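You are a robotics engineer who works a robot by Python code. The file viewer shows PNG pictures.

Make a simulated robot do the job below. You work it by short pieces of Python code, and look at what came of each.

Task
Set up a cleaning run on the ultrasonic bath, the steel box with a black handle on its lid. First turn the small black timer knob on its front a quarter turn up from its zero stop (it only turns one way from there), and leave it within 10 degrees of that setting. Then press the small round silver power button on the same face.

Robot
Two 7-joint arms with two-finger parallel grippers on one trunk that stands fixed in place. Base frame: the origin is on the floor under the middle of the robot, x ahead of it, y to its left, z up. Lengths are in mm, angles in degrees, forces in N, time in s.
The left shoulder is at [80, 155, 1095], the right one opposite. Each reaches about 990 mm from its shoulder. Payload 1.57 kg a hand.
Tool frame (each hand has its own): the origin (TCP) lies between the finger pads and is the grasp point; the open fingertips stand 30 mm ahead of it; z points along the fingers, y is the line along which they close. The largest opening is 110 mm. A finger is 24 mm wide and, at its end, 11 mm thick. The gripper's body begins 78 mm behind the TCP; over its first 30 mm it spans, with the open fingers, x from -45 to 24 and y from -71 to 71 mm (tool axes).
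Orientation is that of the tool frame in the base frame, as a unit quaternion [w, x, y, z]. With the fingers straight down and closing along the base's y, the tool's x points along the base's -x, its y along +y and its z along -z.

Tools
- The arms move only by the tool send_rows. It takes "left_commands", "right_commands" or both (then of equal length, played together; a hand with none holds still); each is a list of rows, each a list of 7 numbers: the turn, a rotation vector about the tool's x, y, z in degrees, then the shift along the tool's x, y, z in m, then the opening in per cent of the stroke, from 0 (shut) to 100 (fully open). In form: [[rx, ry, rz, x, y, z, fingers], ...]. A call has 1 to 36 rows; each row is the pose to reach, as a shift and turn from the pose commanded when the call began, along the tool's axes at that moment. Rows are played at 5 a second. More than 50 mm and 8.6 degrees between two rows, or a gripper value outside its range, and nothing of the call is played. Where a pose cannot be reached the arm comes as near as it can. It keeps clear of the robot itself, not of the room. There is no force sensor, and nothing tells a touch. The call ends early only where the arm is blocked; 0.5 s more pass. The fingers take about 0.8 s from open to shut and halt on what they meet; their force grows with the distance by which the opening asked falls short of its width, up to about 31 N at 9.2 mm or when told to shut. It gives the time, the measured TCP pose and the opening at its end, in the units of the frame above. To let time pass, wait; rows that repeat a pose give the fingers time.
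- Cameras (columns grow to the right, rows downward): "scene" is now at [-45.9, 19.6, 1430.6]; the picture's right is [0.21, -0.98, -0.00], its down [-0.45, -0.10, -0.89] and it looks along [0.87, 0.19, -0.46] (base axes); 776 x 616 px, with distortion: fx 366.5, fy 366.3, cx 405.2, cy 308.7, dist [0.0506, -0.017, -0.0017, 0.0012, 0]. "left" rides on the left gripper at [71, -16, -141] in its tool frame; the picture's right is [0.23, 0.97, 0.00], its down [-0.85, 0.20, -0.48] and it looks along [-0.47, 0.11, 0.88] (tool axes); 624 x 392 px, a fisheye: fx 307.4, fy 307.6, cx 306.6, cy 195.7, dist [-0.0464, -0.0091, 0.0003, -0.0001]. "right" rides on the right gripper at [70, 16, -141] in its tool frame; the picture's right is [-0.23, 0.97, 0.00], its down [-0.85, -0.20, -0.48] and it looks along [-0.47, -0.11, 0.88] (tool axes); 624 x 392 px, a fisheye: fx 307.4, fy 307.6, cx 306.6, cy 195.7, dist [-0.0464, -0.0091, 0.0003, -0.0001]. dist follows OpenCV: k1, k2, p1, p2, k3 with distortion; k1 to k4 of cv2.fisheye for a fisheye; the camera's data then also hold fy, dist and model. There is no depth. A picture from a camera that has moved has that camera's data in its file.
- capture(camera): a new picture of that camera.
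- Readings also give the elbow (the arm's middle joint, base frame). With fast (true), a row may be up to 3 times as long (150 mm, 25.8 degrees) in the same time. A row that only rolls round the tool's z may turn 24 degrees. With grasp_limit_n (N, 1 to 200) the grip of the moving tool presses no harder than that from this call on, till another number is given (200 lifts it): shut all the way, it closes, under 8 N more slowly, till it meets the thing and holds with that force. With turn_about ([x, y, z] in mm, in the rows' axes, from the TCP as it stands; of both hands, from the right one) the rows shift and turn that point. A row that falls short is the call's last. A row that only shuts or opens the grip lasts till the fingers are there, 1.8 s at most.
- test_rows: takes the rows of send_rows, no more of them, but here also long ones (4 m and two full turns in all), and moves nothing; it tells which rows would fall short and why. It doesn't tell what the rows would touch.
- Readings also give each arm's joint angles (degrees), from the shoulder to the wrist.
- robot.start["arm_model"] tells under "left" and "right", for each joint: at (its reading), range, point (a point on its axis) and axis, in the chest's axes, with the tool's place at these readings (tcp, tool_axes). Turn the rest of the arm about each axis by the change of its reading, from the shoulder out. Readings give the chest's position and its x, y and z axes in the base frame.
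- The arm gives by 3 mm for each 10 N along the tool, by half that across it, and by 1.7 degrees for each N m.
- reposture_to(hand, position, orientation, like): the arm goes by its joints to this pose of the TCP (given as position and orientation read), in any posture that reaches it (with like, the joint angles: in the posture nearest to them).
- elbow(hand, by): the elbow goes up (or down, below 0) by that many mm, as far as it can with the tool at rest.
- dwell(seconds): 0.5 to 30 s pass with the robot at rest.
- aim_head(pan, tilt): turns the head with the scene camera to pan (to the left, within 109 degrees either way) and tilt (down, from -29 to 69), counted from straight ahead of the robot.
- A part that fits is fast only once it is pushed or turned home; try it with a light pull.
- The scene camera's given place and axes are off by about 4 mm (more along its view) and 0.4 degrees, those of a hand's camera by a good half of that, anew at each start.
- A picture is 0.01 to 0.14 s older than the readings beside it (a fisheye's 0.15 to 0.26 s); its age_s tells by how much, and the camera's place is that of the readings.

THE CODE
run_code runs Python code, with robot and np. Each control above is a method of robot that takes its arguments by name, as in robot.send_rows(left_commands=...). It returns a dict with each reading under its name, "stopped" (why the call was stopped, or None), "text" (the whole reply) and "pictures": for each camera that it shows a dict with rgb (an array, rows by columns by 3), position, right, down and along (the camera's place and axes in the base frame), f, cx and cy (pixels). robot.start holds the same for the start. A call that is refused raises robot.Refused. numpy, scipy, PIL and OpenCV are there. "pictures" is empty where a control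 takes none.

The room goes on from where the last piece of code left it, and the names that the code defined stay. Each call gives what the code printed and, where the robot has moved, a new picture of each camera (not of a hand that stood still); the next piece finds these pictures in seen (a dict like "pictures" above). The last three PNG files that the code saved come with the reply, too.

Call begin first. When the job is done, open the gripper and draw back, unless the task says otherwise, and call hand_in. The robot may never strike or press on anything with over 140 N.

Request:
begin()

```text
The code runs in /workdir/runs/start0.
clock: 0.0
left_position: [465.0, 215.7, 1176.4]
left_orientation: [-0.001, 0.0, 1.0, 0.0]
left_gripper_width: 109.8
left_joint angles: [-0.5, -0.1, -1.5, 106.6, -9.6, 73.5, 1.6]
left_elbow: [118.5, 216.8, 1480.8]
right_position: [513.2, -208.2, 1117.7]
right_orientation: [-0.001, -0.001, 1.0, -0.001]
right_gripper_width: 109.9
right_joint angles: [-2.9, 8.9, -4.9, 105.8, -9.3, 65.2, 1.9]
right_elbow: [177.5, -215.1, 1473.2]
chest position: [83.6, -0.2, 1095.3]
chest axes: [[1.0, 0.0, -0.0025], [0.0, 1.0, 0.0], [0.0025, 0.0, 1.0]]
head pan, tilt: [12.2, 27.1]
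at 0 s; pictures: scene, right, left
```

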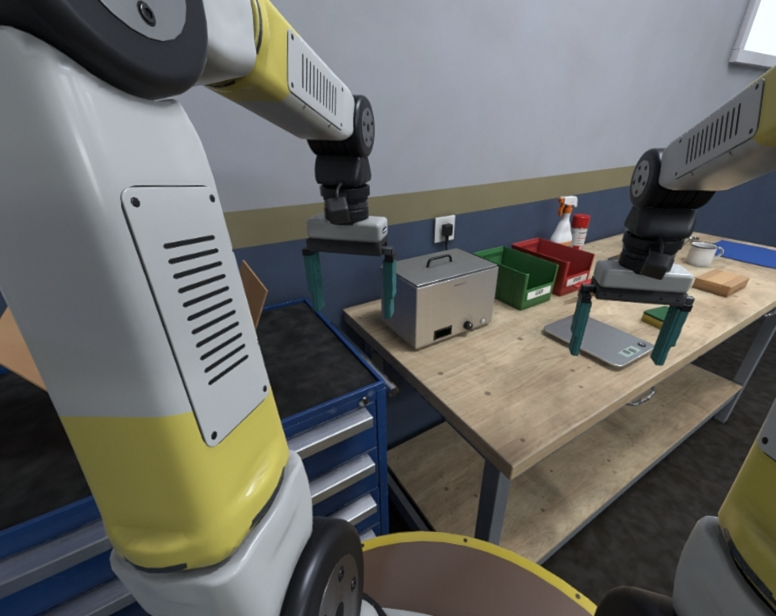

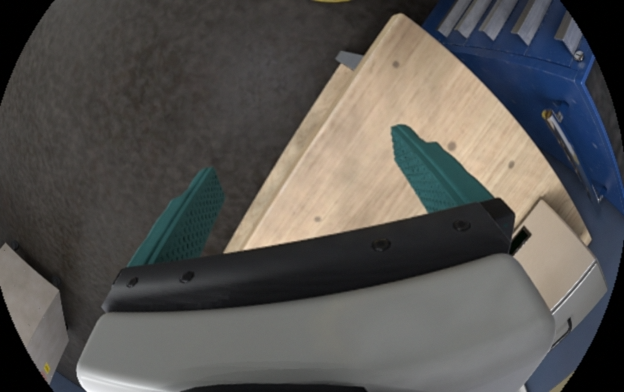

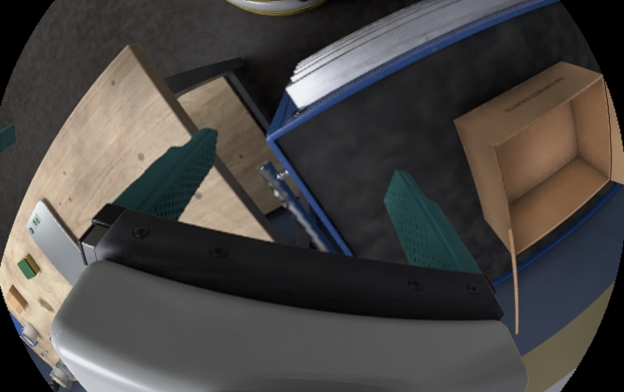

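```python
import numpy as np, cv2, json
from PIL import Image
s=robot.start
for k,v in s.items():
    if k!='pictures': print(k, v)
for c,p in s['pictures'].items():
    print(c,{k:v for k,v in p.items() if k!='rgb'})
im=s['pictures']['scene']['rgb']
Image.fromarray(im[220:380,360:540]).resize((1080,960),Image.BICUBIC).save('z.png')
```

```text
stopped None
text clock: 0.0
left_position: [465.0, 215.7, 1176.4]
left_orientation: [-0.001, 0.0, 1.0, 0.0]
left_gripper_width: 109.8
left_joint angles: [-0.5, -0.1, -1.5, 106.6, -9.6, 73.5, 1.6]
left_elbow: [118.5, 216.8, 1480.8]
right_position: [513.2, -208.2, 1117.7]
right_orientation: [-0.001, -0.001, 1.0, -0.001]
right_gripper_width: 109.9
right_joint angles: [-2.9, 8.9, -4.9, 105.8, -9.3, 65.2, 1.9]
right_elbow: [177.5, -215.1, 1473.2]
chest position: [83.6, -0.2, 1095.3]
chest axes: [[1.0, 0.0, -0.0025], [0.0, 1.0, 0.0], [0.0025, 0.0, 1.0]]
head pan, tilt: [12.2, 27.1]
clock 0.0
left_position [465.0, 215.7, 1176.4]
left_orientation [-0.001, 0.0, 1.0, 0.0]
left_gripper_width 109.8
left_joint angles [-0.5, -0.1, -1.5, 106.6, -9.6, 73.5, 1.6]
left_elbow [118.5, 216.8, 1480.8]
right_position [513.2, -208.2, 1117.7]
right_orientation [-0.001, -0.001, 1.0, -0.001]
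right_gripper_width 109.9
right_joint angles [-2.9, 8.9, -4.9, 105.8, -9.3, 65.2, 1.9]
right_elbow [177.5, -215.1, 1473.2]
chest position [83.6, -0.2, 1095.3]
chest axes [[1.0, 0.0, -0.0025], [0.0, 1.0, 0.0], [0.0025, 0.0, 1.0]]
head pan, tilt [12.2, 27.1]
arm_model {'left': {'at': [-0.45, -0.1, -1.54, 106.57, -9.56, 73.48, 1.62], 'range': [[-129.0, 129.0], [-84.0, 118.0], [-147.0, 147.0], [2.0, 147.0], [-164.0, 164.0], [-115.0, 115.0], [-172.0, 172.0]], 'point': [[-2.4, 131.1, -147.8], [-2.8, 155.0, 0.3], [-3.3, 173.7, 116.5], [34.1, 218.2, 387.6], [151.7, 221.2, 392.8], [378.6, 214.8, 326.5], [378.9, 214.8, 256.5]], 'axis': [[-0.0025, 0.1593, 0.9872], [0.0083, 0.9872, -0.1593], [0.0042, -0.1593, -0.9872], [-0.0186, 0.987, -0.1594], [-0.9595, 0.0272, 0.2804], [0.0284, 0.9996, 0.0001], [-0.0042, 0.0, 1.0]], 'slides': [False, False, False, False, False, False, False], 'tcp': [379.6, 214.8, 83.5], 'tool_axes': [[-1.0, 0.0001, -0.0042], [0.0001, 1.0, 0.0], [0.0042, 0.0, -1.0]]}, 'right': {'at': [-2.87, 8.87, -4.87, 105.82, -9.27, 65.24, 1.94], 'range': [[-129.0, 129.0], [-84.0, 118.0], [-147.0, 147.0], [2.0, 147.0], [-164.0, 164.0], [-115.0, 115.0], [-172.0, 172.0]], 'point': [[-2.4, -131.1, -147.8], [-2.8, -155.0, 0.3], [15.0, -172.6, 115.3], [94.7, -214.2, 377.5], [211.9, -216.4, 365.9], [426.9, -209.2, 267.7], [427.2, -209.2, 197.7]], 'axis': [[0.0025, 0.1593, -0.9872], [-0.0505, 0.986, 0.159], [0.1515, -0.1498, 0.977], [0.0334, 0.9887, 0.1464], [0.9092, 0.0307, -0.4153], [-0.0338, 0.9994, -0.0001], [0.004, 0.0, -1.0]], 'slides': [False, False, False, False, False, False, False], 'tcp': [427.9, -209.2, 24.7], 'tool_axes': [[-1.0, 0.0001, -0.004], [0.0001, 1.0, 0.0], [0.004, 0.0, -1.0]]}}
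scene {'position': array([ -45.9,   19.6, 1430.6]), 'right': array([ 2.108e-01, -9.775e-01, -5.000e-04]), 'down': array([-0.4481, -0.0962, -0.8888]), 'along': array([ 0.8688,  0.1876, -0.4583]), 'f': 366.5, 'cx': 405.2, 'cy': 308.7, 'fy': 366.3, 'dist': array([ 0.0506, -0.017 , -0.0017,  0.0012,  0.    ]), 'model': 'radial', 'age_s': 0.028}
right {'position': array([ 440.8, -191.7, 1257.2]), 'right': array([ 0.2278,  0.9737, -0.0016]), 'down': array([ 0.855 , -0.1993,  0.4788]), 'along': array([ 0.4658, -0.1104, -0.8779]), 'f': 307.4, 'cx': 306.6, 'cy': 195.7, 'fy': 307.6, 'dist': array([-0.0464, -0.0091,  0.0003, -0.0001]), 'model': 'fisheye', 'age_s': 0.163}
left {'position': array([ 396.1,  198.3, 1316.6]), 'right': array([-2.264e-01,  9.741e-01,  4.000e-04]), 'down': array([0.8561, 0.1988, 0.477 ]), 'along': array([ 0.4646,  0.1083, -0.8789]), 'f': 307.4, 'cx': 306.6, 'cy': 195.7, 'fy': 307.6, 'dist': array([-0.0464, -0.0091,  0.0003, -0.0001]), 'model': 'fisheye', 'age_s': 0.23}
at 0 s; pictures: z.png
```

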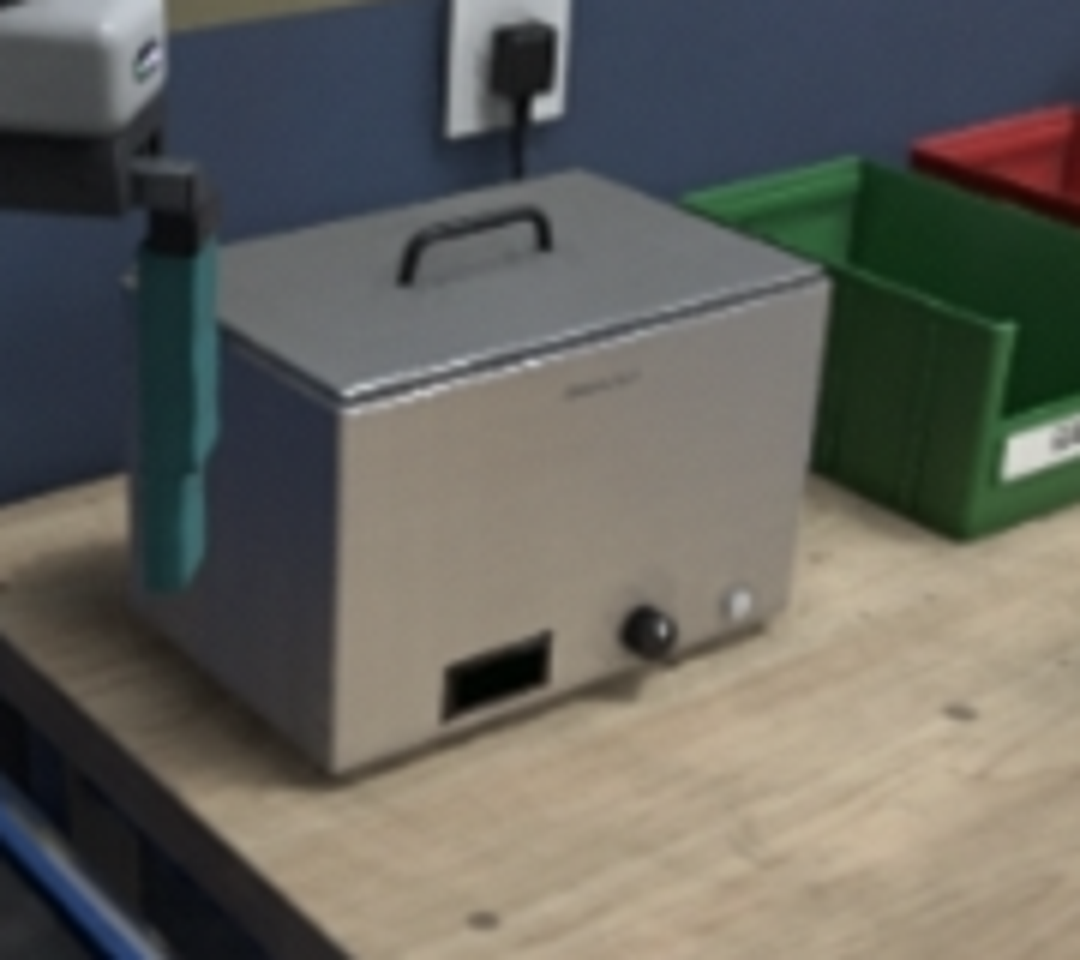

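```python
from scipy.spatial.transform import Rotation as Rot
def ray(p,u,v):
    K=np.array([[p['f'],0,p['cx']],[0,p.get('fy',p['f']),p['cy']],[0,0,1.]])
    pt=np.array([[[u,v]]],float)
    if p['model']=='fisheye': x=cv2.fisheye.undistortPoints(pt,K,np.array(p['dist'],float))[0,0]
    else: x=cv2.undistortPoints(pt,K,np.array(p['dist'],float))[0,0]
    d=x[0]*np.array(p['right'])+x[1]*np.array(p['down'])+np.array(p['along'])
    return np.array(p['position'],float), d/np.linalg.norm(d)
def proj(p,X):
    X=np.atleast_2d(np.array(X,float))-p['position']
    c=np.stack([X@p['right'],X@p['down'],X@p['along']],1)
    K=np.array([[p['f'],0,p['cx']],[0,p.get('fy',p['f']),p['cy']],[0,0,1.]])
    if p['model']=='fisheye': r=cv2.fisheye.projectPoints(c[None],np.zeros(3),np.zeros(3),K,np.array(p['dist'],float))[0]
    else: r=cv2.projectPoints(c,np.zeros(3),np.zeros(3),K,np.array(p['dist'],float))[0]
    return r.reshape(-1,2)
def tri(*obs):
    A=np.zeros((3,3));b=np.zeros(3);rs=[]
    for p,u,v in obs:
        o,d=ray(p,u,v);M=np.eye(3)-np.outer(d,d);A+=M;b+=M@o;rs.append((o,M))
    X=np.linalg.solve(A,b)
    return X,[round(float(np.linalg.norm(M@(X-o))),1) for o,M in rs]
def onz(p,u,v,z):
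    o,d=ray(p,u,v);return o+d*(z-o[2])/d[2]
def crop(p,u0,v0,u1,v1,k,name):
    im=p['rgb'][v0:v1,u0:u1]
    Image.fromarray(im).resize(((u1-u0)*k,(v1-v0)*k),Image.BICUBIC).save(name)
np.set_printoptions(precision=1,suppress=True)
P0=s['pictures']
crop(P0['right'],324,0,624,392,3,'a.png')
crop(P0['left'],0,0,300,392,3,'b.png')
print(tri((P0['scene'],512,467),(P0['right'],399,13),(P0['left'],129,45)))
```

```text
(array([424.2, -71.2, 893.8]), [4.9, 6.0, 2.6])
at 0 s; pictures: a.png, b.png
```

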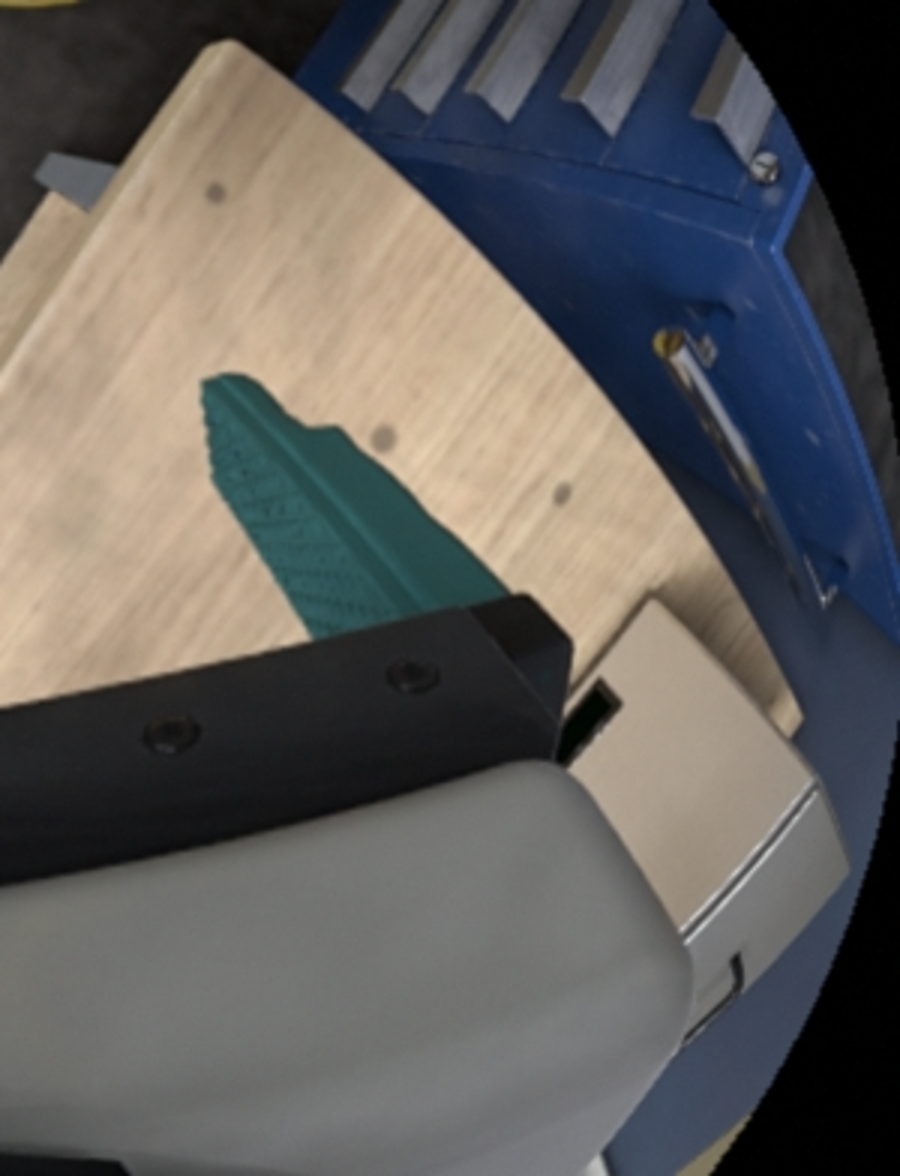

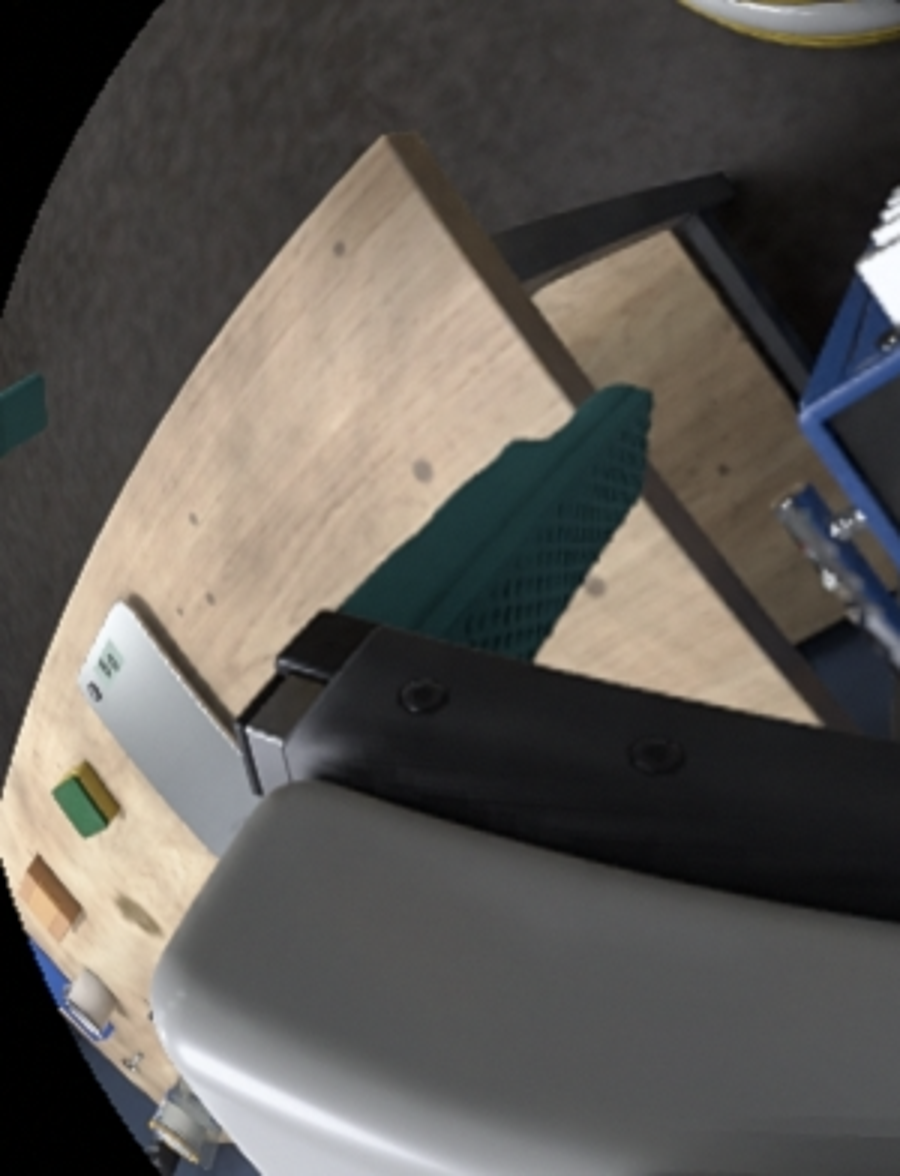

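```python
S=P0['scene'];R=P0['right'];L=P0['left']
def zs(x,y): return (360+(x+.5)/6-.5,220+(y+.5)/6-.5)
def ar(x,y): return (324+(x+.5)/3-.5,(y+.5)/3-.5)
def bl(x,y): return ((x+.5)/3-.5,(y+.5)/3-.5)
print('bot FL',tri((S,*zs(333,772)),(R,*ar(652,597))))
print('top FL',tri((S,*zs(342,410)),(R,*ar(815,780))))
print('disp TL',tri((S,*zs(447,667)),(R,*ar(622,705))))
print('disp BL',tri((S,*zs(444,722)),(R,*ar(603,678))))
print('knot',tri((S,487.5,393.5),(R,*ar(384,438)),(L,*bl(422,470))))
print('knot2',tri((S,*zs(483,919)),(R,*ar(562,493)),(L,*bl(596,586))))
for z in (895,905):
  print(z,onz(S,*zs(333,772),z),onz(S,*zs(790,610),z),onz(S,*zs(135,615),z))
  print('table',onz(S,512,467,z),onz(S,343,311,z),onz(S,770,305,z))
  print('scale',onz(S,620,366,z),onz(S,544,329,z),onz(S,654,349,z))
```

```text
bot FL (array([727.4, 159.5, 907.6]), [3.8, 3.8])
top FL (array([ 731. ,  159.8, 1076.7]), [1.9, 1.9])
disp TL (array([768.5, 118. , 941.5]), [3.3, 3.3])
disp BL (array([766. , 118.3, 916.2]), [2.2, 2.2])
knot (array([603.4, -27.3, 900.2]), [4.6, 4.0, 3.5])
knot2 (array([651.3,  81.9, 900.8]), [5.1, 4.8, 3.4])
895 [752.4 165.4 895. ] [943.2 -29.  895. ] [869.9 287.8 895. ]
table [425.3 -66.5 895. ] [912.8 426.9 895. ] [1229.6 -871.4  895. ]
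scale [ 782.  -331.3  895. ] [ 928.3 -175.5  895. ] [ 880.6 -436.3  895. ]
905 [737.5 162.7 905. ] [924.7 -28.1 905. ] [852.8 282.8 905. ]
table [416.5 -64.9 905. ] [894.9 419.3 905. ] [1205.8 -854.8  905. ]
scale [ 766.5 -324.7  905. ] [ 910.1 -171.9  905. ] [ 863.3 -427.7  905. ]
at 0 s; pictures: none, as the robot has not moved
```

```python
from scipy.optimize import least_squares
AM=s['arm_model'];CP=np.array(s['chest position']);CA=np.array(s['chest axes']).T
def fk(h,q,pts=False):
    m=AM[h];Rr=np.eye(3);tt=np.zeros(3);P=[]
    for i in range(7):
        a=np.array(m['axis'][i]);a=a/np.linalg.norm(a);p=np.array(m['point'][i])
        P.append(CP+CA@(Rr@p+tt))
        Ri=Rot.from_rotvec(a*np.radians(q[i]-m['at'][i])).as_matrix()
        tt=Rr@(p-Ri@p)+tt;Rr=Rr@Ri
    X=CP+CA@(Rr@np.array(m['tcp'])+tt);O=CA@Rr@np.array(m['tool_axes']).T
    return (X,O,np.array(P)) if pts else (X,O)
def ik(h,X,O,q0,w=0.02):
    rg=np.array(AM[h]['range']);q0=np.clip(q0,rg[:,0]+1,rg[:,1]-1)
    def f(q):
        x,o=fk(h,q);return np.r_[x-X,200*Rot.from_matrix(o@O.T).as_rotvec(),w*(q-q0)]
    r=least_squares(f,q0,bounds=(rg[:,0],rg[:,1]));return r.x,np.linalg.norm(r.fun[:6])
up=np.array([0,0,1.]);n=np.array([.7071,.7071,0]);t=np.cross(n,up)
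def ori(th,roll=0,top=True,yaw=0):
    th=np.radians(th);z=np.cos(th)*n-np.sin(th)*up;x=np.sin(th)*n+np.cos(th)*up
    if not top:x=-x
    O=np.stack([x,np.cross(z,x),z],1)
    return Rot.from_rotvec(up*np.radians(yaw)).as_matrix()@Rot.from_rotvec(n*np.radians(roll)).as_matrix()@O
def quat(O):
    q=Rot.from_matrix(O).as_quat();return [float(q[3]),float(q[0]),float(q[1]),float(q[2])]
def mat(q): return Rot.from_quat([q[1],q[2],q[3],q[0]]).as_matrix()
def onplane(p,u,v,X0,nn):
    o,d=ray(p,u,v);return o+d*((X0-o)@nn)/(d@nn)
F0=np.array([731,160,907.])
K0=onplane(S,*zs(654,635),F0-15*n,n);B0=onplane(S,*zs(739,604),F0,n);print(K0,B0)
print(fk('right',s['right_joint angles']))
for top in (True,False):
  for seed in ([0,20,0,90,60,60,120],[0,20,0,90,-60,60,-120],[0,20,0,90,120,-60,60],[0,20,0,90,-120,-60,-60],[-30,40,30,80,-60,60,0]):
    O=ori(35,0,top);q,e=ik('right',K0-20*O[:,2],O,np.array(seed,float))
    print(top,q,round(e,1),fk('right',q,1)[2][3])
```

```text
[835.7  34.1 933.4] [894.   -3.  922.1]
(array([ 511.9, -209.5, 1118.8]), array([[-1., -0.,  0.],
       [-0.,  1., -0.],
       [-0., -0., -1.]]))
True [-1.1 52.7  3.5 83.6 85.3 24.6 58.5] 0.0 [ 416.  -179.7 1301.4]
True [   2.8   53.     9.7   83.6  -99.   -21.1 -120.6] 0.0 [ 417.  -197.6 1296.8]
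True [ 2.8 53.   9.6 83.6 81.  21.2 59.4] 0.0 [ 417.  -197.5 1296.9]
True [  -1.1   52.7    3.5   83.6  -94.6  -24.6 -121.6] 0.0 [ 416.  -179.6 1301.4]
True [  16.7   57.5   32.9   83.6 -137.9   -8.8  -95. ] 0.0 [ 420.4 -263.5 1263.7]
False [ 25.8  64.6  50.5  83.6 130.9  -9.7 164.8] 0.0 [ 422.3 -308.6 1218.6]
False [ 20.8  60.2  40.5  83.6   3.7   6.8 -61.4] 0.0 [ 421.3 -283.6 1246.8]
False [ 22.5  61.4  43.6  83.6 164.   -7.  136.3] 0.0 [ 421.7 -291.8 1238.6]
False [ -4.3  52.7  -1.5  83.6 -91.4 -27.4  58. ] 0.0 [ 415.1 -164.7 1304.1]
False [ 26.8  65.8  52.8  83.6 -56.3  11.   -9.6] 0.0 [ 422.5 -313.8 1211.4]
at 0 s; pictures: none, as the robot has not moved
```

```python
last=dict(s)
def upd(r):
    for k,v in r.items():
        if k not in('pictures','text'): last[k]=v
    return r
def pose(h): return np.array(last[h+'_position'],float),mat(last[h+'_orientation'])
def show(h):
    print(h,last[h+'_position'],last[h+'_orientation'],'w',last[h+'_gripper_width'],'q',last[h+'_joint angles'],'elbow',last[h+'_elbow'],'stopped',last.get('stopped'))
def rows_to(X0,O0,X,O,g,step=30,astep=6):
    rv=Rot.from_matrix(O0.T@O).as_rotvec();d=O0.T@(X-X0)
    N=int(max(1,np.ceil(np.linalg.norm(d)/step),np.ceil(np.degrees(np.linalg.norm(rv))/astep)))
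    return [[*map(float,np.degrees(rv)*i/N),*map(float,d*i/N/1000),float(g)] for i in range(1,N+1)]
def go(h,X,O,g,step=30,astep=6,test=False,**kw):
    X0,O0=pose(h);rows=rows_to(X0,O0,np.array(X,float),O,g,step,astep)
    if test:
        print(robot.test_rows(**{h+'_commands':rows})['text']);return
    r=upd(robot.send_rows(**{h+'_commands':rows},**kw));show(h);return r
O=ori(35);X=np.array([600,-200,1130.])
q,e=ik('right',X,O,np.array([-1,40,3,100,85,30,58.]));print(q,e)
r=upd(robot.reposture_to(hand='right',position=X.tolist(),orientation=quat(O),like=q.tolist()));print(r['text'])
```

```text
[ 12.8  10.4 -10.6 116.6  66.3  49.1  64.2] 0.004910746682593144
clock: 2.9
left_position: [465.2, 215.2, 1176.9]
left_orientation: [-0.001, 0.0, 1.0, 0.0]
left_gripper_width: 109.8
left_joint angles: [-0.5, 0.0, -1.5, 106.4, -9.6, 73.6, 1.6]
left_elbow: [118.5, 216.8, 1480.8]
right_position: [600.4, -200.2, 1129.4]
right_orientation: [-0.177, 0.82, 0.339, 0.427]
right_gripper_width: 109.9
right_joint angles: [10.4, 10.0, -13.3, 117.0, 66.8, 49.3, 64.0]
right_elbow: [183.0, -241.4, 1465.9]
chest position: [83.5, -0.4, 1095.3]
chest axes: [[1.0, 0.0, -0.0025], [0.0, 1.0, 0.0002], [0.0025, -0.0002, 1.0]]
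head pan, tilt: [12.2, 27.1]
at 3 s; pictures: scene, right
```

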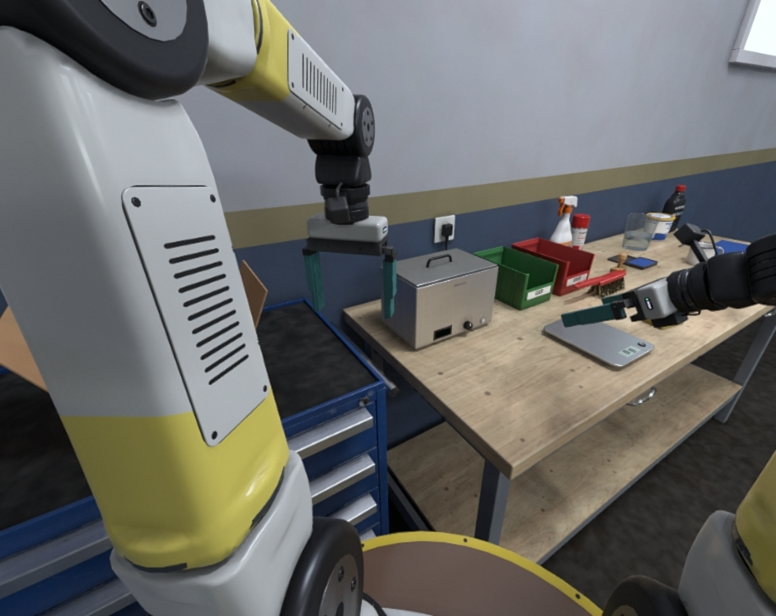

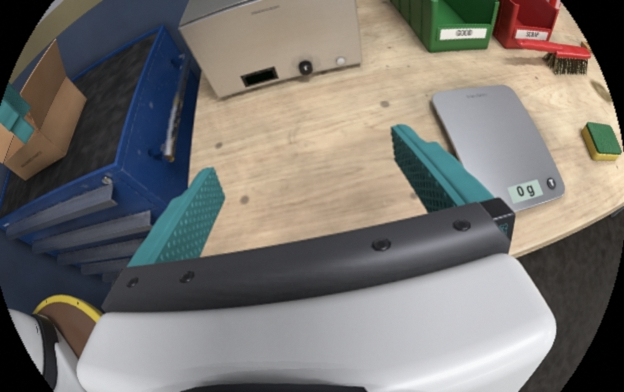

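```python
V1=seen['right'];S1=seen['scene']
crop(V1,200,10,380,110,6,'a.png')
print(tri((S,*zs(654,635)),(V1,306,68)),tri((S,*zs(739,604)),(V1,340.5,61.5)))
O=ori(25);X=K0-130*O[:,2]+10*up;print(X)
go('right',X,O,100,test=True)
r=go('right',X,O,100)
```

```text
(array([842.3,  33.6, 928.5]), [1.2, 1.2]) (array([891.1,  -4. , 921.7]), [2.0, 2.0])
[752.4 -49.2 998.4]
every row is in reach
right [752.5, -48.3, 997.5] [-0.207, 0.78, 0.324, 0.494] w 109.9 q [6.3, 40.0, 1.5, 104.2, 104.9, 39.4, 33.6] elbow [361.4, -228.3, 1361.7] stopped None
at 5 s; pictures: scene, right, a.png
```

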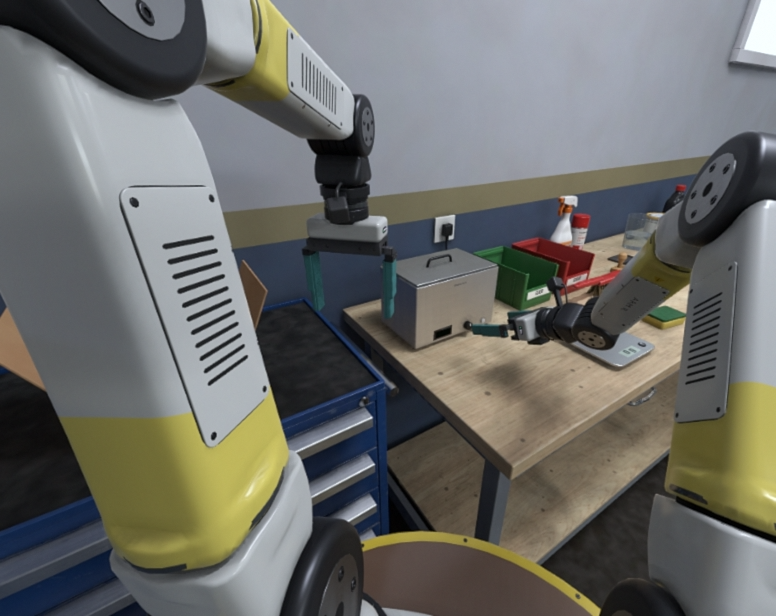

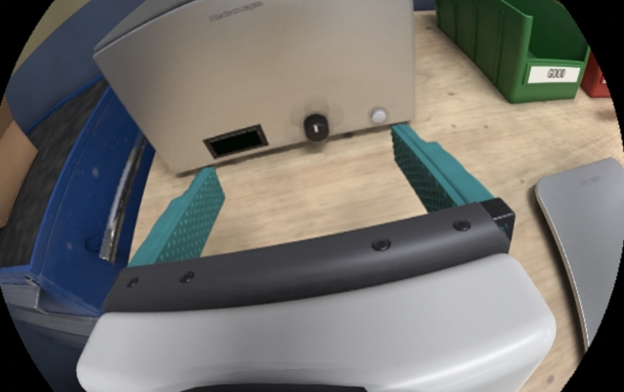

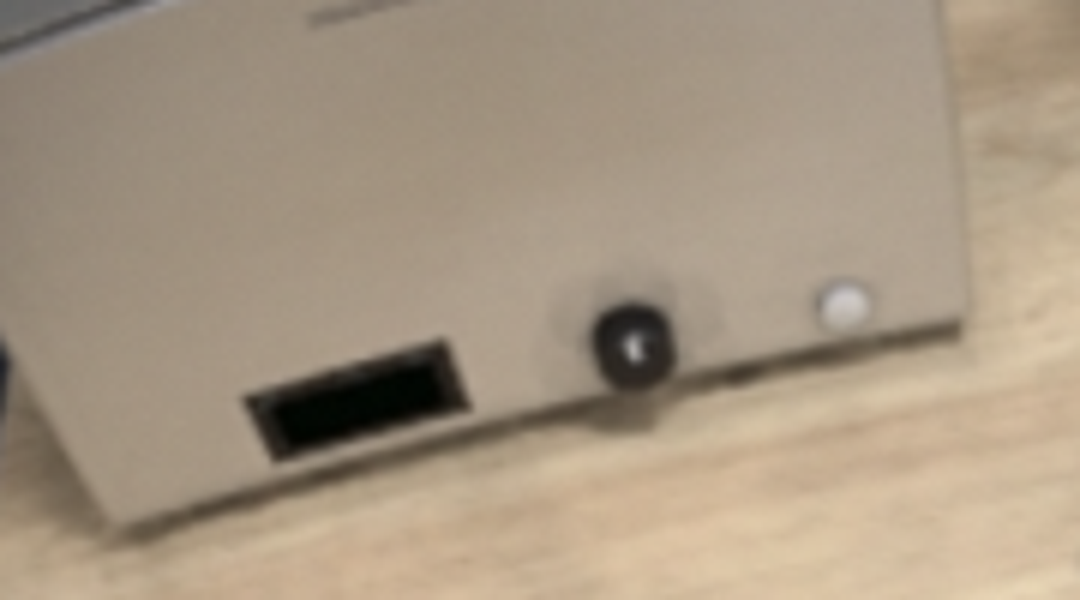

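```python
V2=seen['right'];S2=seen['scene']
crop(V2,170,70,420,180,5,'a.png')
O=ori(12,yaw=20);X=K0-105*O[:,2]+25*up;print(X)
r=go('right',X,O,100);V3=robot.capture(camera='right')['pictures']['right']
O=ori(15,yaw=-20);X=K0-105*O[:,2]+25*up;print(X)
r=go('right',X,O,100);V4=robot.capture(camera='right')['pictures']['right']
crop(V3,170,70,420,200,5,'b.png');crop(V4,170,70,420,200,5,'c.png')
```

```text
[792.3 -59.  980.3]
right [792.0, -59.5, 981.4] [-0.338, 0.655, 0.417, 0.531] w 109.9 q [13.5, 57.1, 2.7, 78.5, 83.4, 64.4, 43.8] elbow [419.9, -262.6, 1265.0] stopped None
[743.8  -8.8 985.6]
right [743.5, -10.4, 985.6] [-0.129, 0.773, 0.172, 0.596] w 109.9 q [-0.3, 42.9, 5.8, 117.4, 160.1, 51.6, -6.1] elbow [374.3, -190.6, 1353.7] stopped None
at 8 s; pictures: scene, right, a.png, b.png, c.png
```

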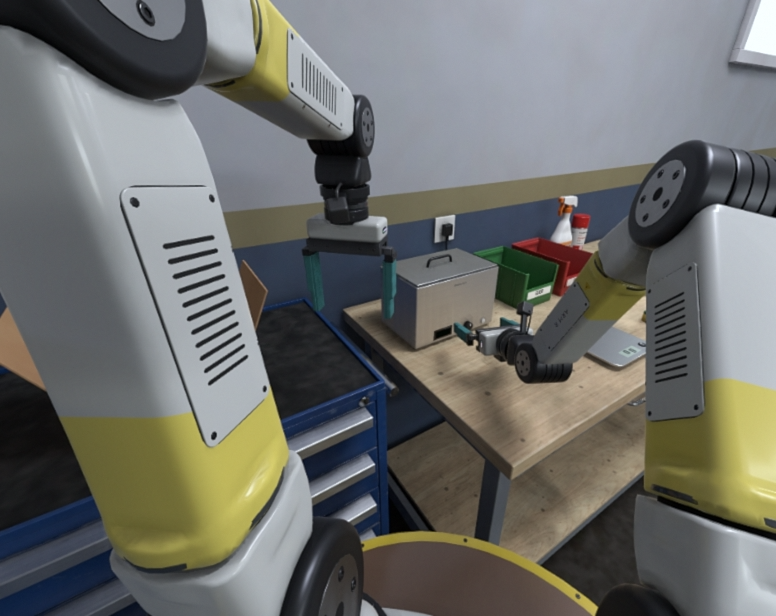

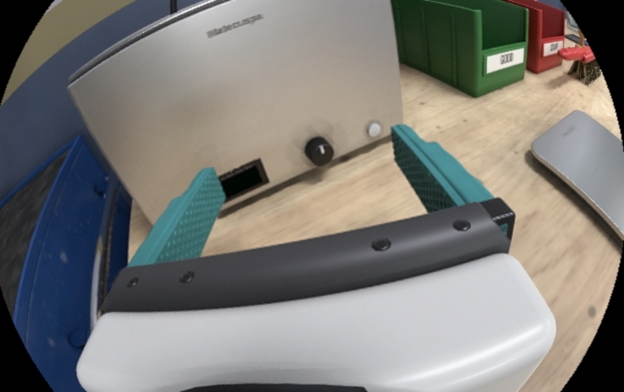

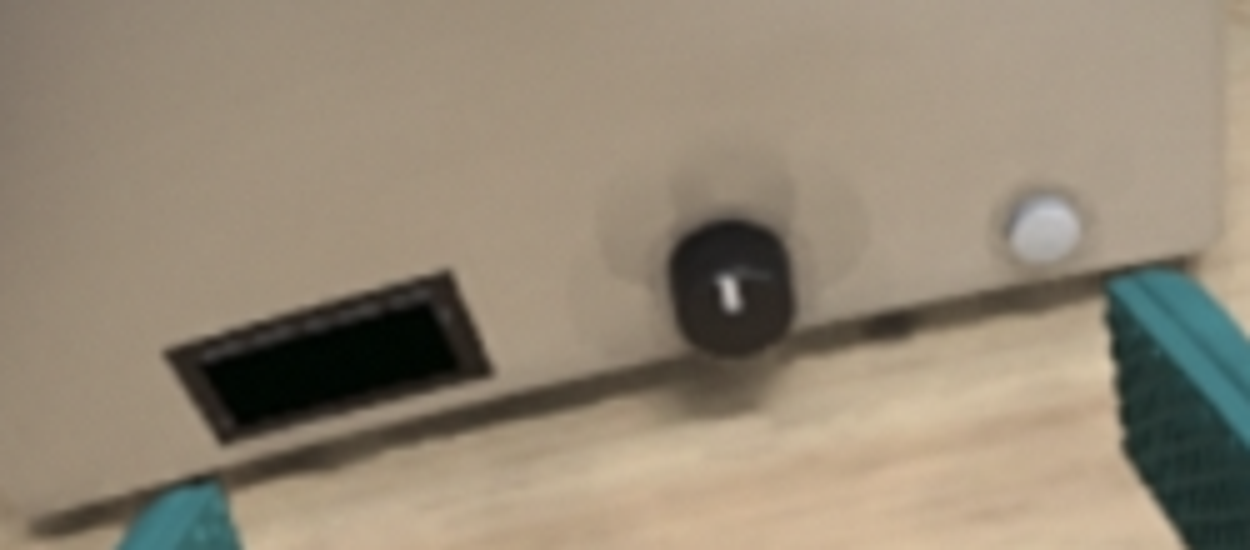

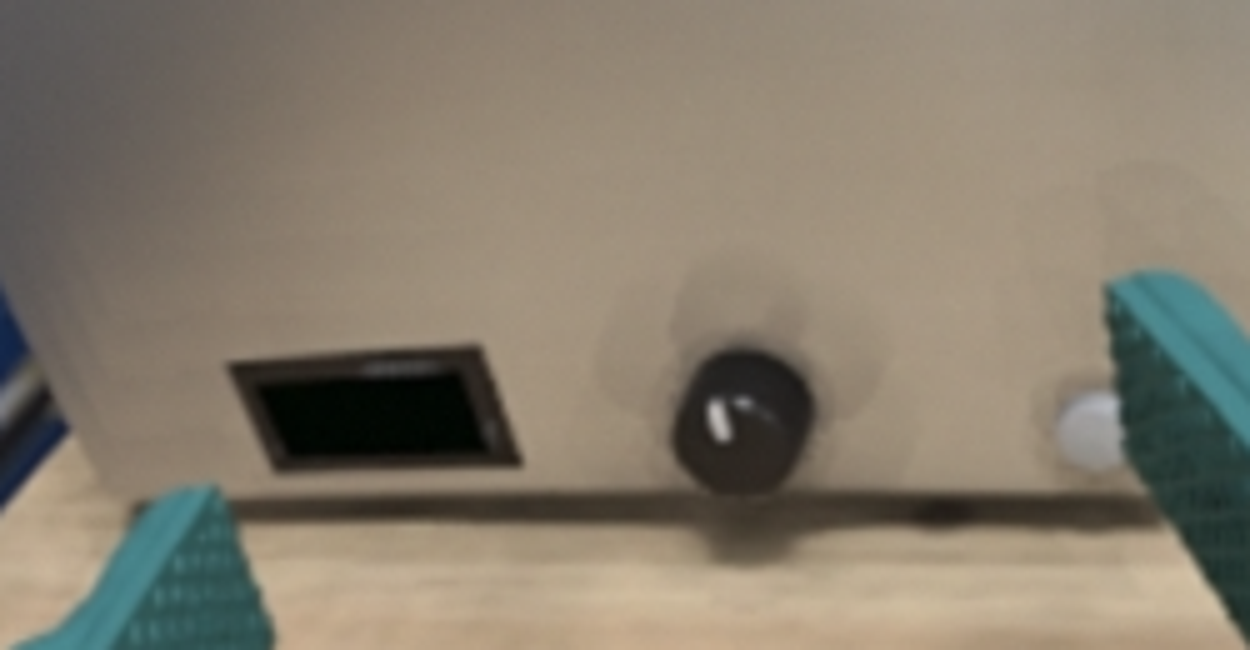

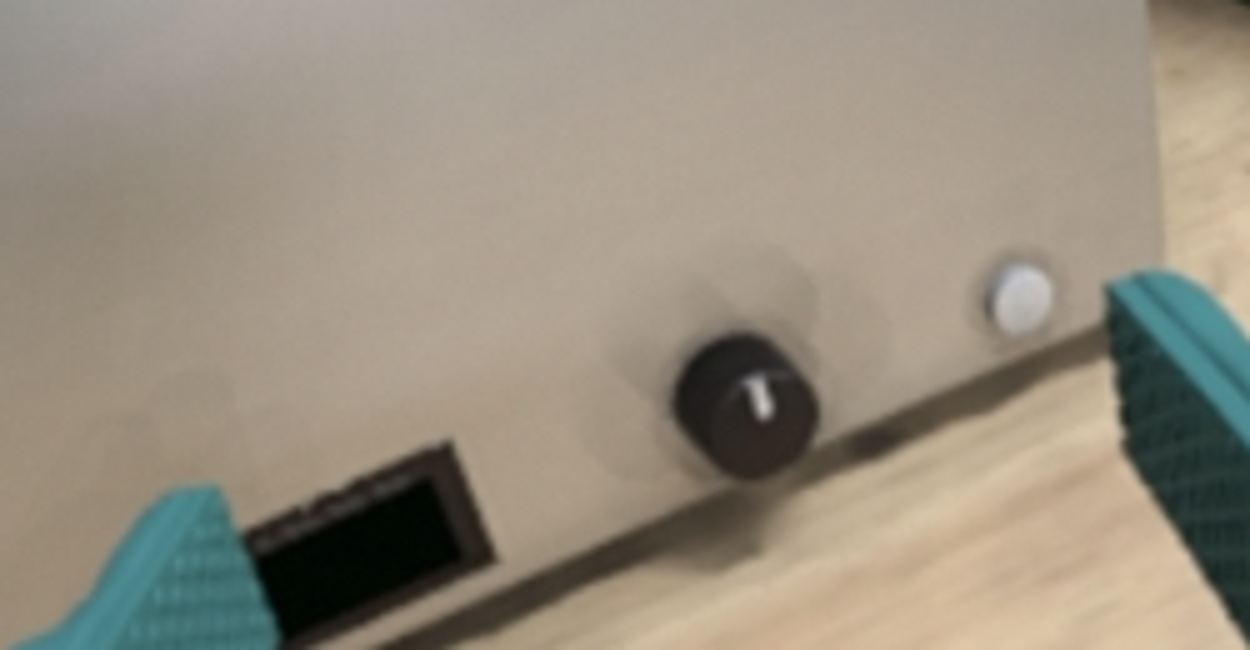

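```python
def c5(x,y): return (170+(x+.5)/5-.5,70+(y+.5)/5-.5)
def c6(x,y): return (200+(x+.5)/6-.5,10+(y+.5)/6-.5)
pts={
'dTL':[(V1,*c6(243,398)),(V2,*c5(163,353)),(V3,*c5(227,363))],
'dTR':[(V1,*c6(446,338)),(V2,*c5(451,268)),(V3,*c5(482,344)),(V4,*c5(452,439))],
'dBR':[(V1,*c6(473,409)),(V2,*c5(495,375)),(V3,*c5(524,466)),(V4,*c5(498,561))],
'dBL':[(V1,*c6(273,464)),(V2,*c5(223,445)),(V3,*c5(274,472))],
'ptr':[(V1,*c6(634,348)),(V2,*c5(729,293)),(V3,*c5(719,420)),(V4,*c5(761,399))],
'btn':[(V1,*c6(845,307)),(V2,*c5(1045,231)),(V3,*c5(1094,434)),(V4,*c5(1024,299))],
'FR':[(V1,*c6(966,316)),(V2,*c5(1222,248))],
'foot':[(V1,*c6(738,376)),(V2,*c5(888,326)),(V3,*c5(942,514)),(V4,*c5(875,441))],
}
T={}
for k,o in pts.items():
    X,e=tri(*o);T[k]=X;print(k,X,e,'n,t',round(X@n,1),round(X@t,1))
crop(V2,80,0,440,200,3,'a.png');crop(V3,40,0,440,220,3,'b.png');crop(V4,40,0,440,240,3,'c.png')
```

```text
dTL [763.3 110.5 950. ] [1.0, 1.2, 0.4] n,t 617.9 461.6
dTR [805.  66. 952.] [1.1, 1.6, 0.5, 1.0] n,t 615.9 522.6
dBR [804.8  65.8 924.2] [1.0, 1.3, 0.3, 0.6] n,t 615.6 522.5
dBL [763.3 111.  921.9] [1.2, 1.8, 0.7] n,t 618.2 461.3
ptr [828.1  20.  945.2] [0.5, 1.4, 0.5, 0.6] n,t 599.7 571.4
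btn [878.9 -13.2 933.8] [0.6, 1.8, 0.7, 0.7] n,t 612.1 630.8
FR [905.9 -36.5 920.5] [0.8, 0.8] n,t 614.7 666.4
foot [863.6  16.  908.1] [1.6, 1.6, 0.8, 0.9] n,t 622.0 599.3
at 8 s; pictures: a.png, b.png, c.png
```

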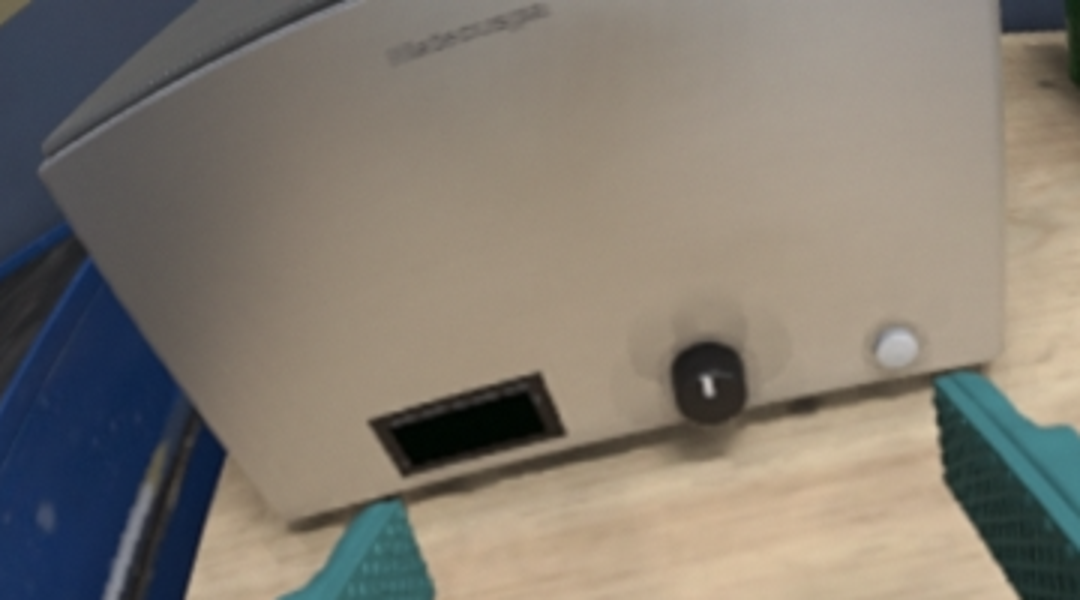

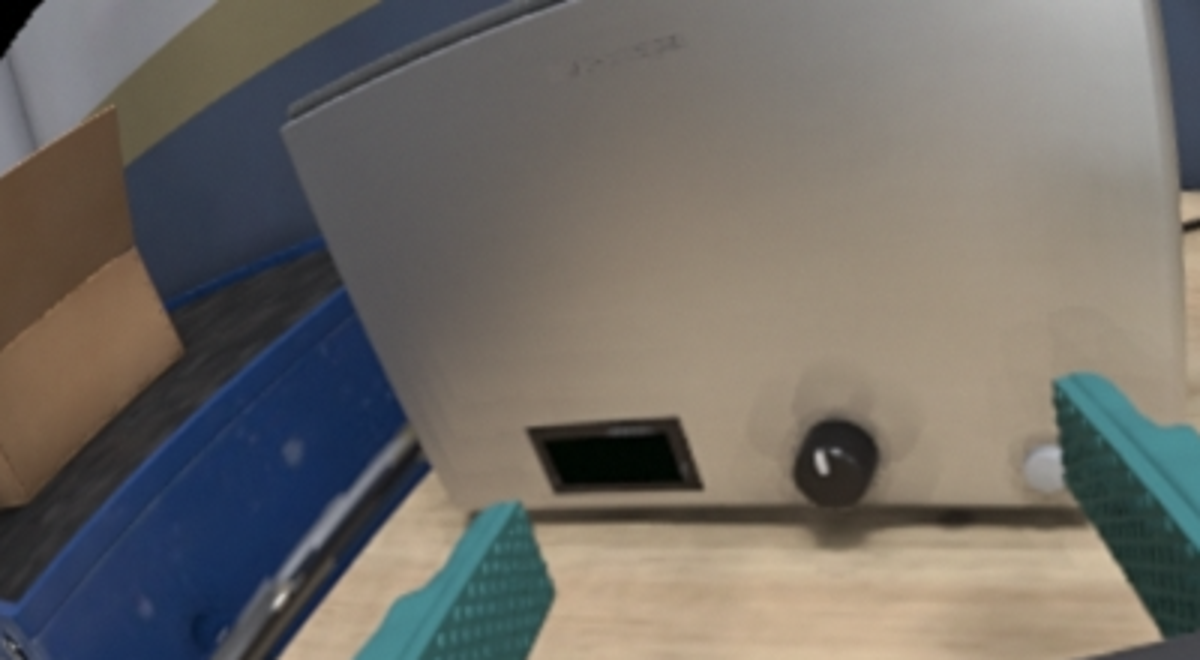

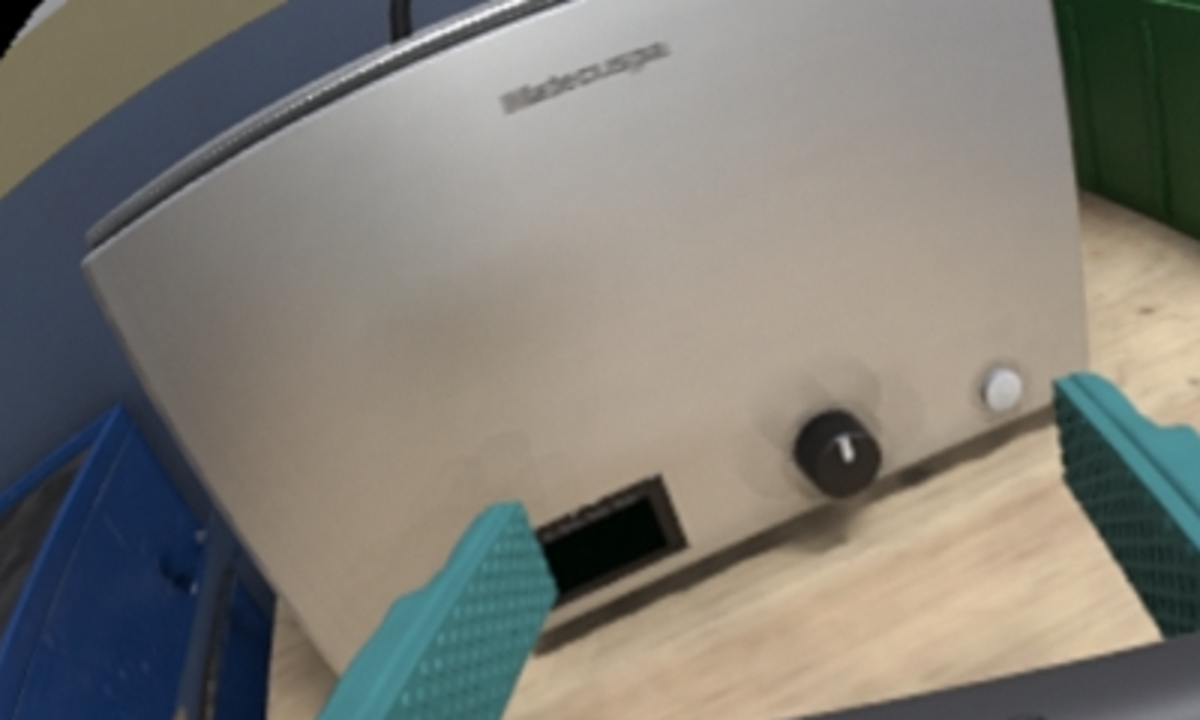

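```python
def g3(x,y,u0): return (u0+(x+.5)/3-.5,(y+.5)/3-.5)
pts['TL']=[(V2,*g3(41,172,80)),(V3,*g3(283,129,40)),(V4,*g3(83,265,40)),(R,*ar(815,780)),(S,*zs(342,412))]
pts['BL']=[(V1,*c6(116,526)),(V2,*g3(286,520,80)),(R,*ar(652,597)),(S,*zs(333,772))]
pts['logoL']=[(V1,*c6(309,20)),(V2,*g3(389,57,80)),(V4,*g3(503,105,40)),(S,*zs(566,394))]
pts['logoR']=[(V2,*g3(549,10,80)),(V3,*g3(686,41,40)),(V4,*g3(669,49,40)),(S,*zs(639,377))]
pts['dTL']+=[(S,*zs(445,666)),(R,*ar(622,705))]
pts['dBL']+=[(S,*zs(444,722)),(R,*ar(603,678))]
pts['dTR']+=[(S,*zs(552,631))];pts['dBR']+=[(S,*zs(549,684))]
pts['btn']+=[(S,*zs(740,604))];pts['ptr']+=[(S,*zs(661,632))]
pts['k1']=[(S,487.5,393.5),(R,*ar(384,438)),(V1,244,199)]
pts['k2']=[(S,*zs(483,919)),(R,*ar(562,493)),(V1,219,145)]
pts['k3']=[(S,*zs(961,712)),(V1,384,104)]
def adj(p,c):
    M=np.stack([p['right'],p['down'],p['along']],1);M2=M@Rot.from_rotvec(np.radians(c[3:6])).as_matrix()
    q=dict(p);q['position']=p['position']+M@c[:3];q['right'],q['down'],q['along']=M2.T;return q
def bundle():
    keys=list(pts);X0=np.array([tri(*pts[k])[0] for k in keys])
    def f(x,ret=False):
        ch,cs=x[:6],x[6:12];X=x[12:].reshape(-1,3);res=[];D=dict(zip(keys,X));out={}
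        for k in keys:
            o=[]
            for p,u,v in pts[k]:
                e=proj(adj(p,ch if p['model']=='fisheye' else cs),D[k])[0]-(u,v);res+=list(e/0.6);o.append(np.round(e,1).tolist())
            out[k]=o
        res+=list(ch/[2,2,2.5,.25,.25,.25])+list(cs/[4,4,6,.4,.4,.4])
        res+=[(D['dTL'][2]-D['dTR'][2])/.4,(D['dBL'][2]-D['dBR'][2])/.4,(D['k1'][2]-D['k2'][2])/.4,(D['k1'][2]-D['k3'][2])/.4]
        return (D,out) if ret else np.array(res)
    r=least_squares(f,np.r_[np.zeros(12),X0.ravel()],loss='soft_l1');D,out=f(r.x,True)
    print(np.round(r.x[:12],2).tolist())
    for k in keys: print(k,D[k],round(D[k]@n,1),round(D[k]@t,1),out[k])
    return r.x[:6],r.x[6:12],D
ch,cs,D=bundle()
```

```text
[1.68, 2.95, 0.09, 0.09, -0.17, 0.46, 1.53, 0.53, 4.44, -0.02, 0.58, 0.05]
dTL [763.5 108.4 949. ] 616.5 463.2 [[0.2, -0.4], [0.1, 0.8], [0.2, -0.1], [0.0, -0.0], [0.5, -0.1]]
dTR [805.4  65.7 948.9] 616.0 523.1 [[0.1, 0.0], [0.3, 1.7], [0.0, -0.1], [-0.9, -0.4], [0.5, -0.4]]
dBR [805.   65.5 921.3] 615.5 522.9 [[-0.2, -0.2], [0.4, 1.1], [0.0, -0.2], [-0.4, -0.2], [0.4, -0.2]]
dBL [763.3 108.7 921.4] 616.5 462.9 [[0.4, -0.6], [-0.5, 0.9], [0.4, -0.4], [-0.3, -0.1], [-0.9, -0.4]]
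ptr [828.6  19.5 941.5] 599.7 572.1 [[-0.4, 0.1], [0.7, 1.4], [0.1, -0.2], [-0.7, -0.2], [0.3, -0.6]]
btn [878.9 -14.5 930.1] 611.2 631.8 [[-0.7, 0.3], [0.9, 1.7], [0.1, -0.4], [-0.4, -0.3], [0.0, 0.1]]
FR [908.7 -37.2 914.9] 616.3 668.8 [[0.1, -0.4], [-0.0, 0.2]]
foot [864.4  15.3 904.3] 622.0 600.4 [[0.3, -0.5], [0.9, 1.2], [-0.2, -0.3], [-0.6, 0.0]]
TL [ 727.7  148.6 1078.4] 619.6 409.5 [[-0.1, -0.0], [1.1, -0.0], [-0.6, -0.4], [-1.1, -1.5], [0.2, 0.3]]
BL [727.7 151.3 912.2] 621.6 407.6 [[0.1, -0.5], [-0.1, 0.9], [0.0, 0.7], [-0.6, 0.0]]
logoL [ 803.1   68.5 1061.2] 616.3 519.5 [[0.5, 0.4], [0.4, 0.4], [-0.7, -0.9], [-0.2, 0.2]]
logoR [ 831.7   39.5 1059.4] 616.1 560.2 [[0.9, 0.6], [-0.1, -0.2], [-0.5, -0.3], [-0.0, 0.2]]
k1 [603.7 -30.7 902.5] 405.1 448.6 [[-0.2, -0.5], [0.1, -0.0], [0.2, 0.4]]
k2 [652.2  76.6 902.5] 515.3 407.0 [[0.1, 0.3], [-0.0, 0.3], [-0.3, -0.0]]
k3 [ 848.2 -114.5  902.5] 518.8 680.7 [[-0.0, 0.3], [0.0, -0.1]]
at 8 s; pictures: none, as the robot has not moved
```

```python
def W(a,b,z): return a*n+b*t+z*up
def cap(c='right'):
    upd(robot.dwell(seconds=0.5));return robot.capture(camera=c)['pictures'][c]
def overlay(p,curves,box,k,name):
    u0,v0,u1,v1=box
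    im=np.array(Image.fromarray(p['rgb'][v0:v1,u0:u1]).resize(((u1-u0)*k,(v1-v0)*k),Image.BICUBIC))
    for C,col in curves:
        for u,v in proj(p,C): cv2.circle(im,(int(round((u-u0+.5)*k-.5)),int(round((v-v0+.5)*k-.5))),1,col,-1)
    Image.fromarray(im).save(name)
def circ(a,b,z,r,N=48): return np.array([W(a,b+r*np.cos(x),z+r*np.sin(x)) for x in np.linspace(0,2*np.pi,N,endpoint=False)])
KT,KZ=572.1,936
O=ori(30);G=W(600,KT,KZ);X=G-22*O[:,2]-35*n+5*up;print(X)
r=go('right',X,O,45)
V5=cap()
cv=[(circ(600,KT,KZ,11.5),(255,0,0)),(circ(616,KT,KZ,11.5),(0,255,0)),(circ(611.2,631.8,930.1,7),(255,0,0))]
overlay(adj(V5,ch),cv,(230,70,430,200),6,'a.png')
overlay(adj(V3,ch),cv,(270,110,420,190),7,'b.png')
overlay(adj(V4,ch),cv,(270,110,420,190),7,'c.png')
```

```text
[790.6 -18.5 952. ]
right [791.1, -18.5, 953.2] [-0.194, 0.801, 0.329, 0.461] w 49.8 q [13.9, 49.3, 17.9, 94.4, 95.9, 23.5, 37.0] elbow [395.4, -255.5, 1311.7] stopped None
at 10 s; pictures: scene, right, a.png, b.png, c.png
```

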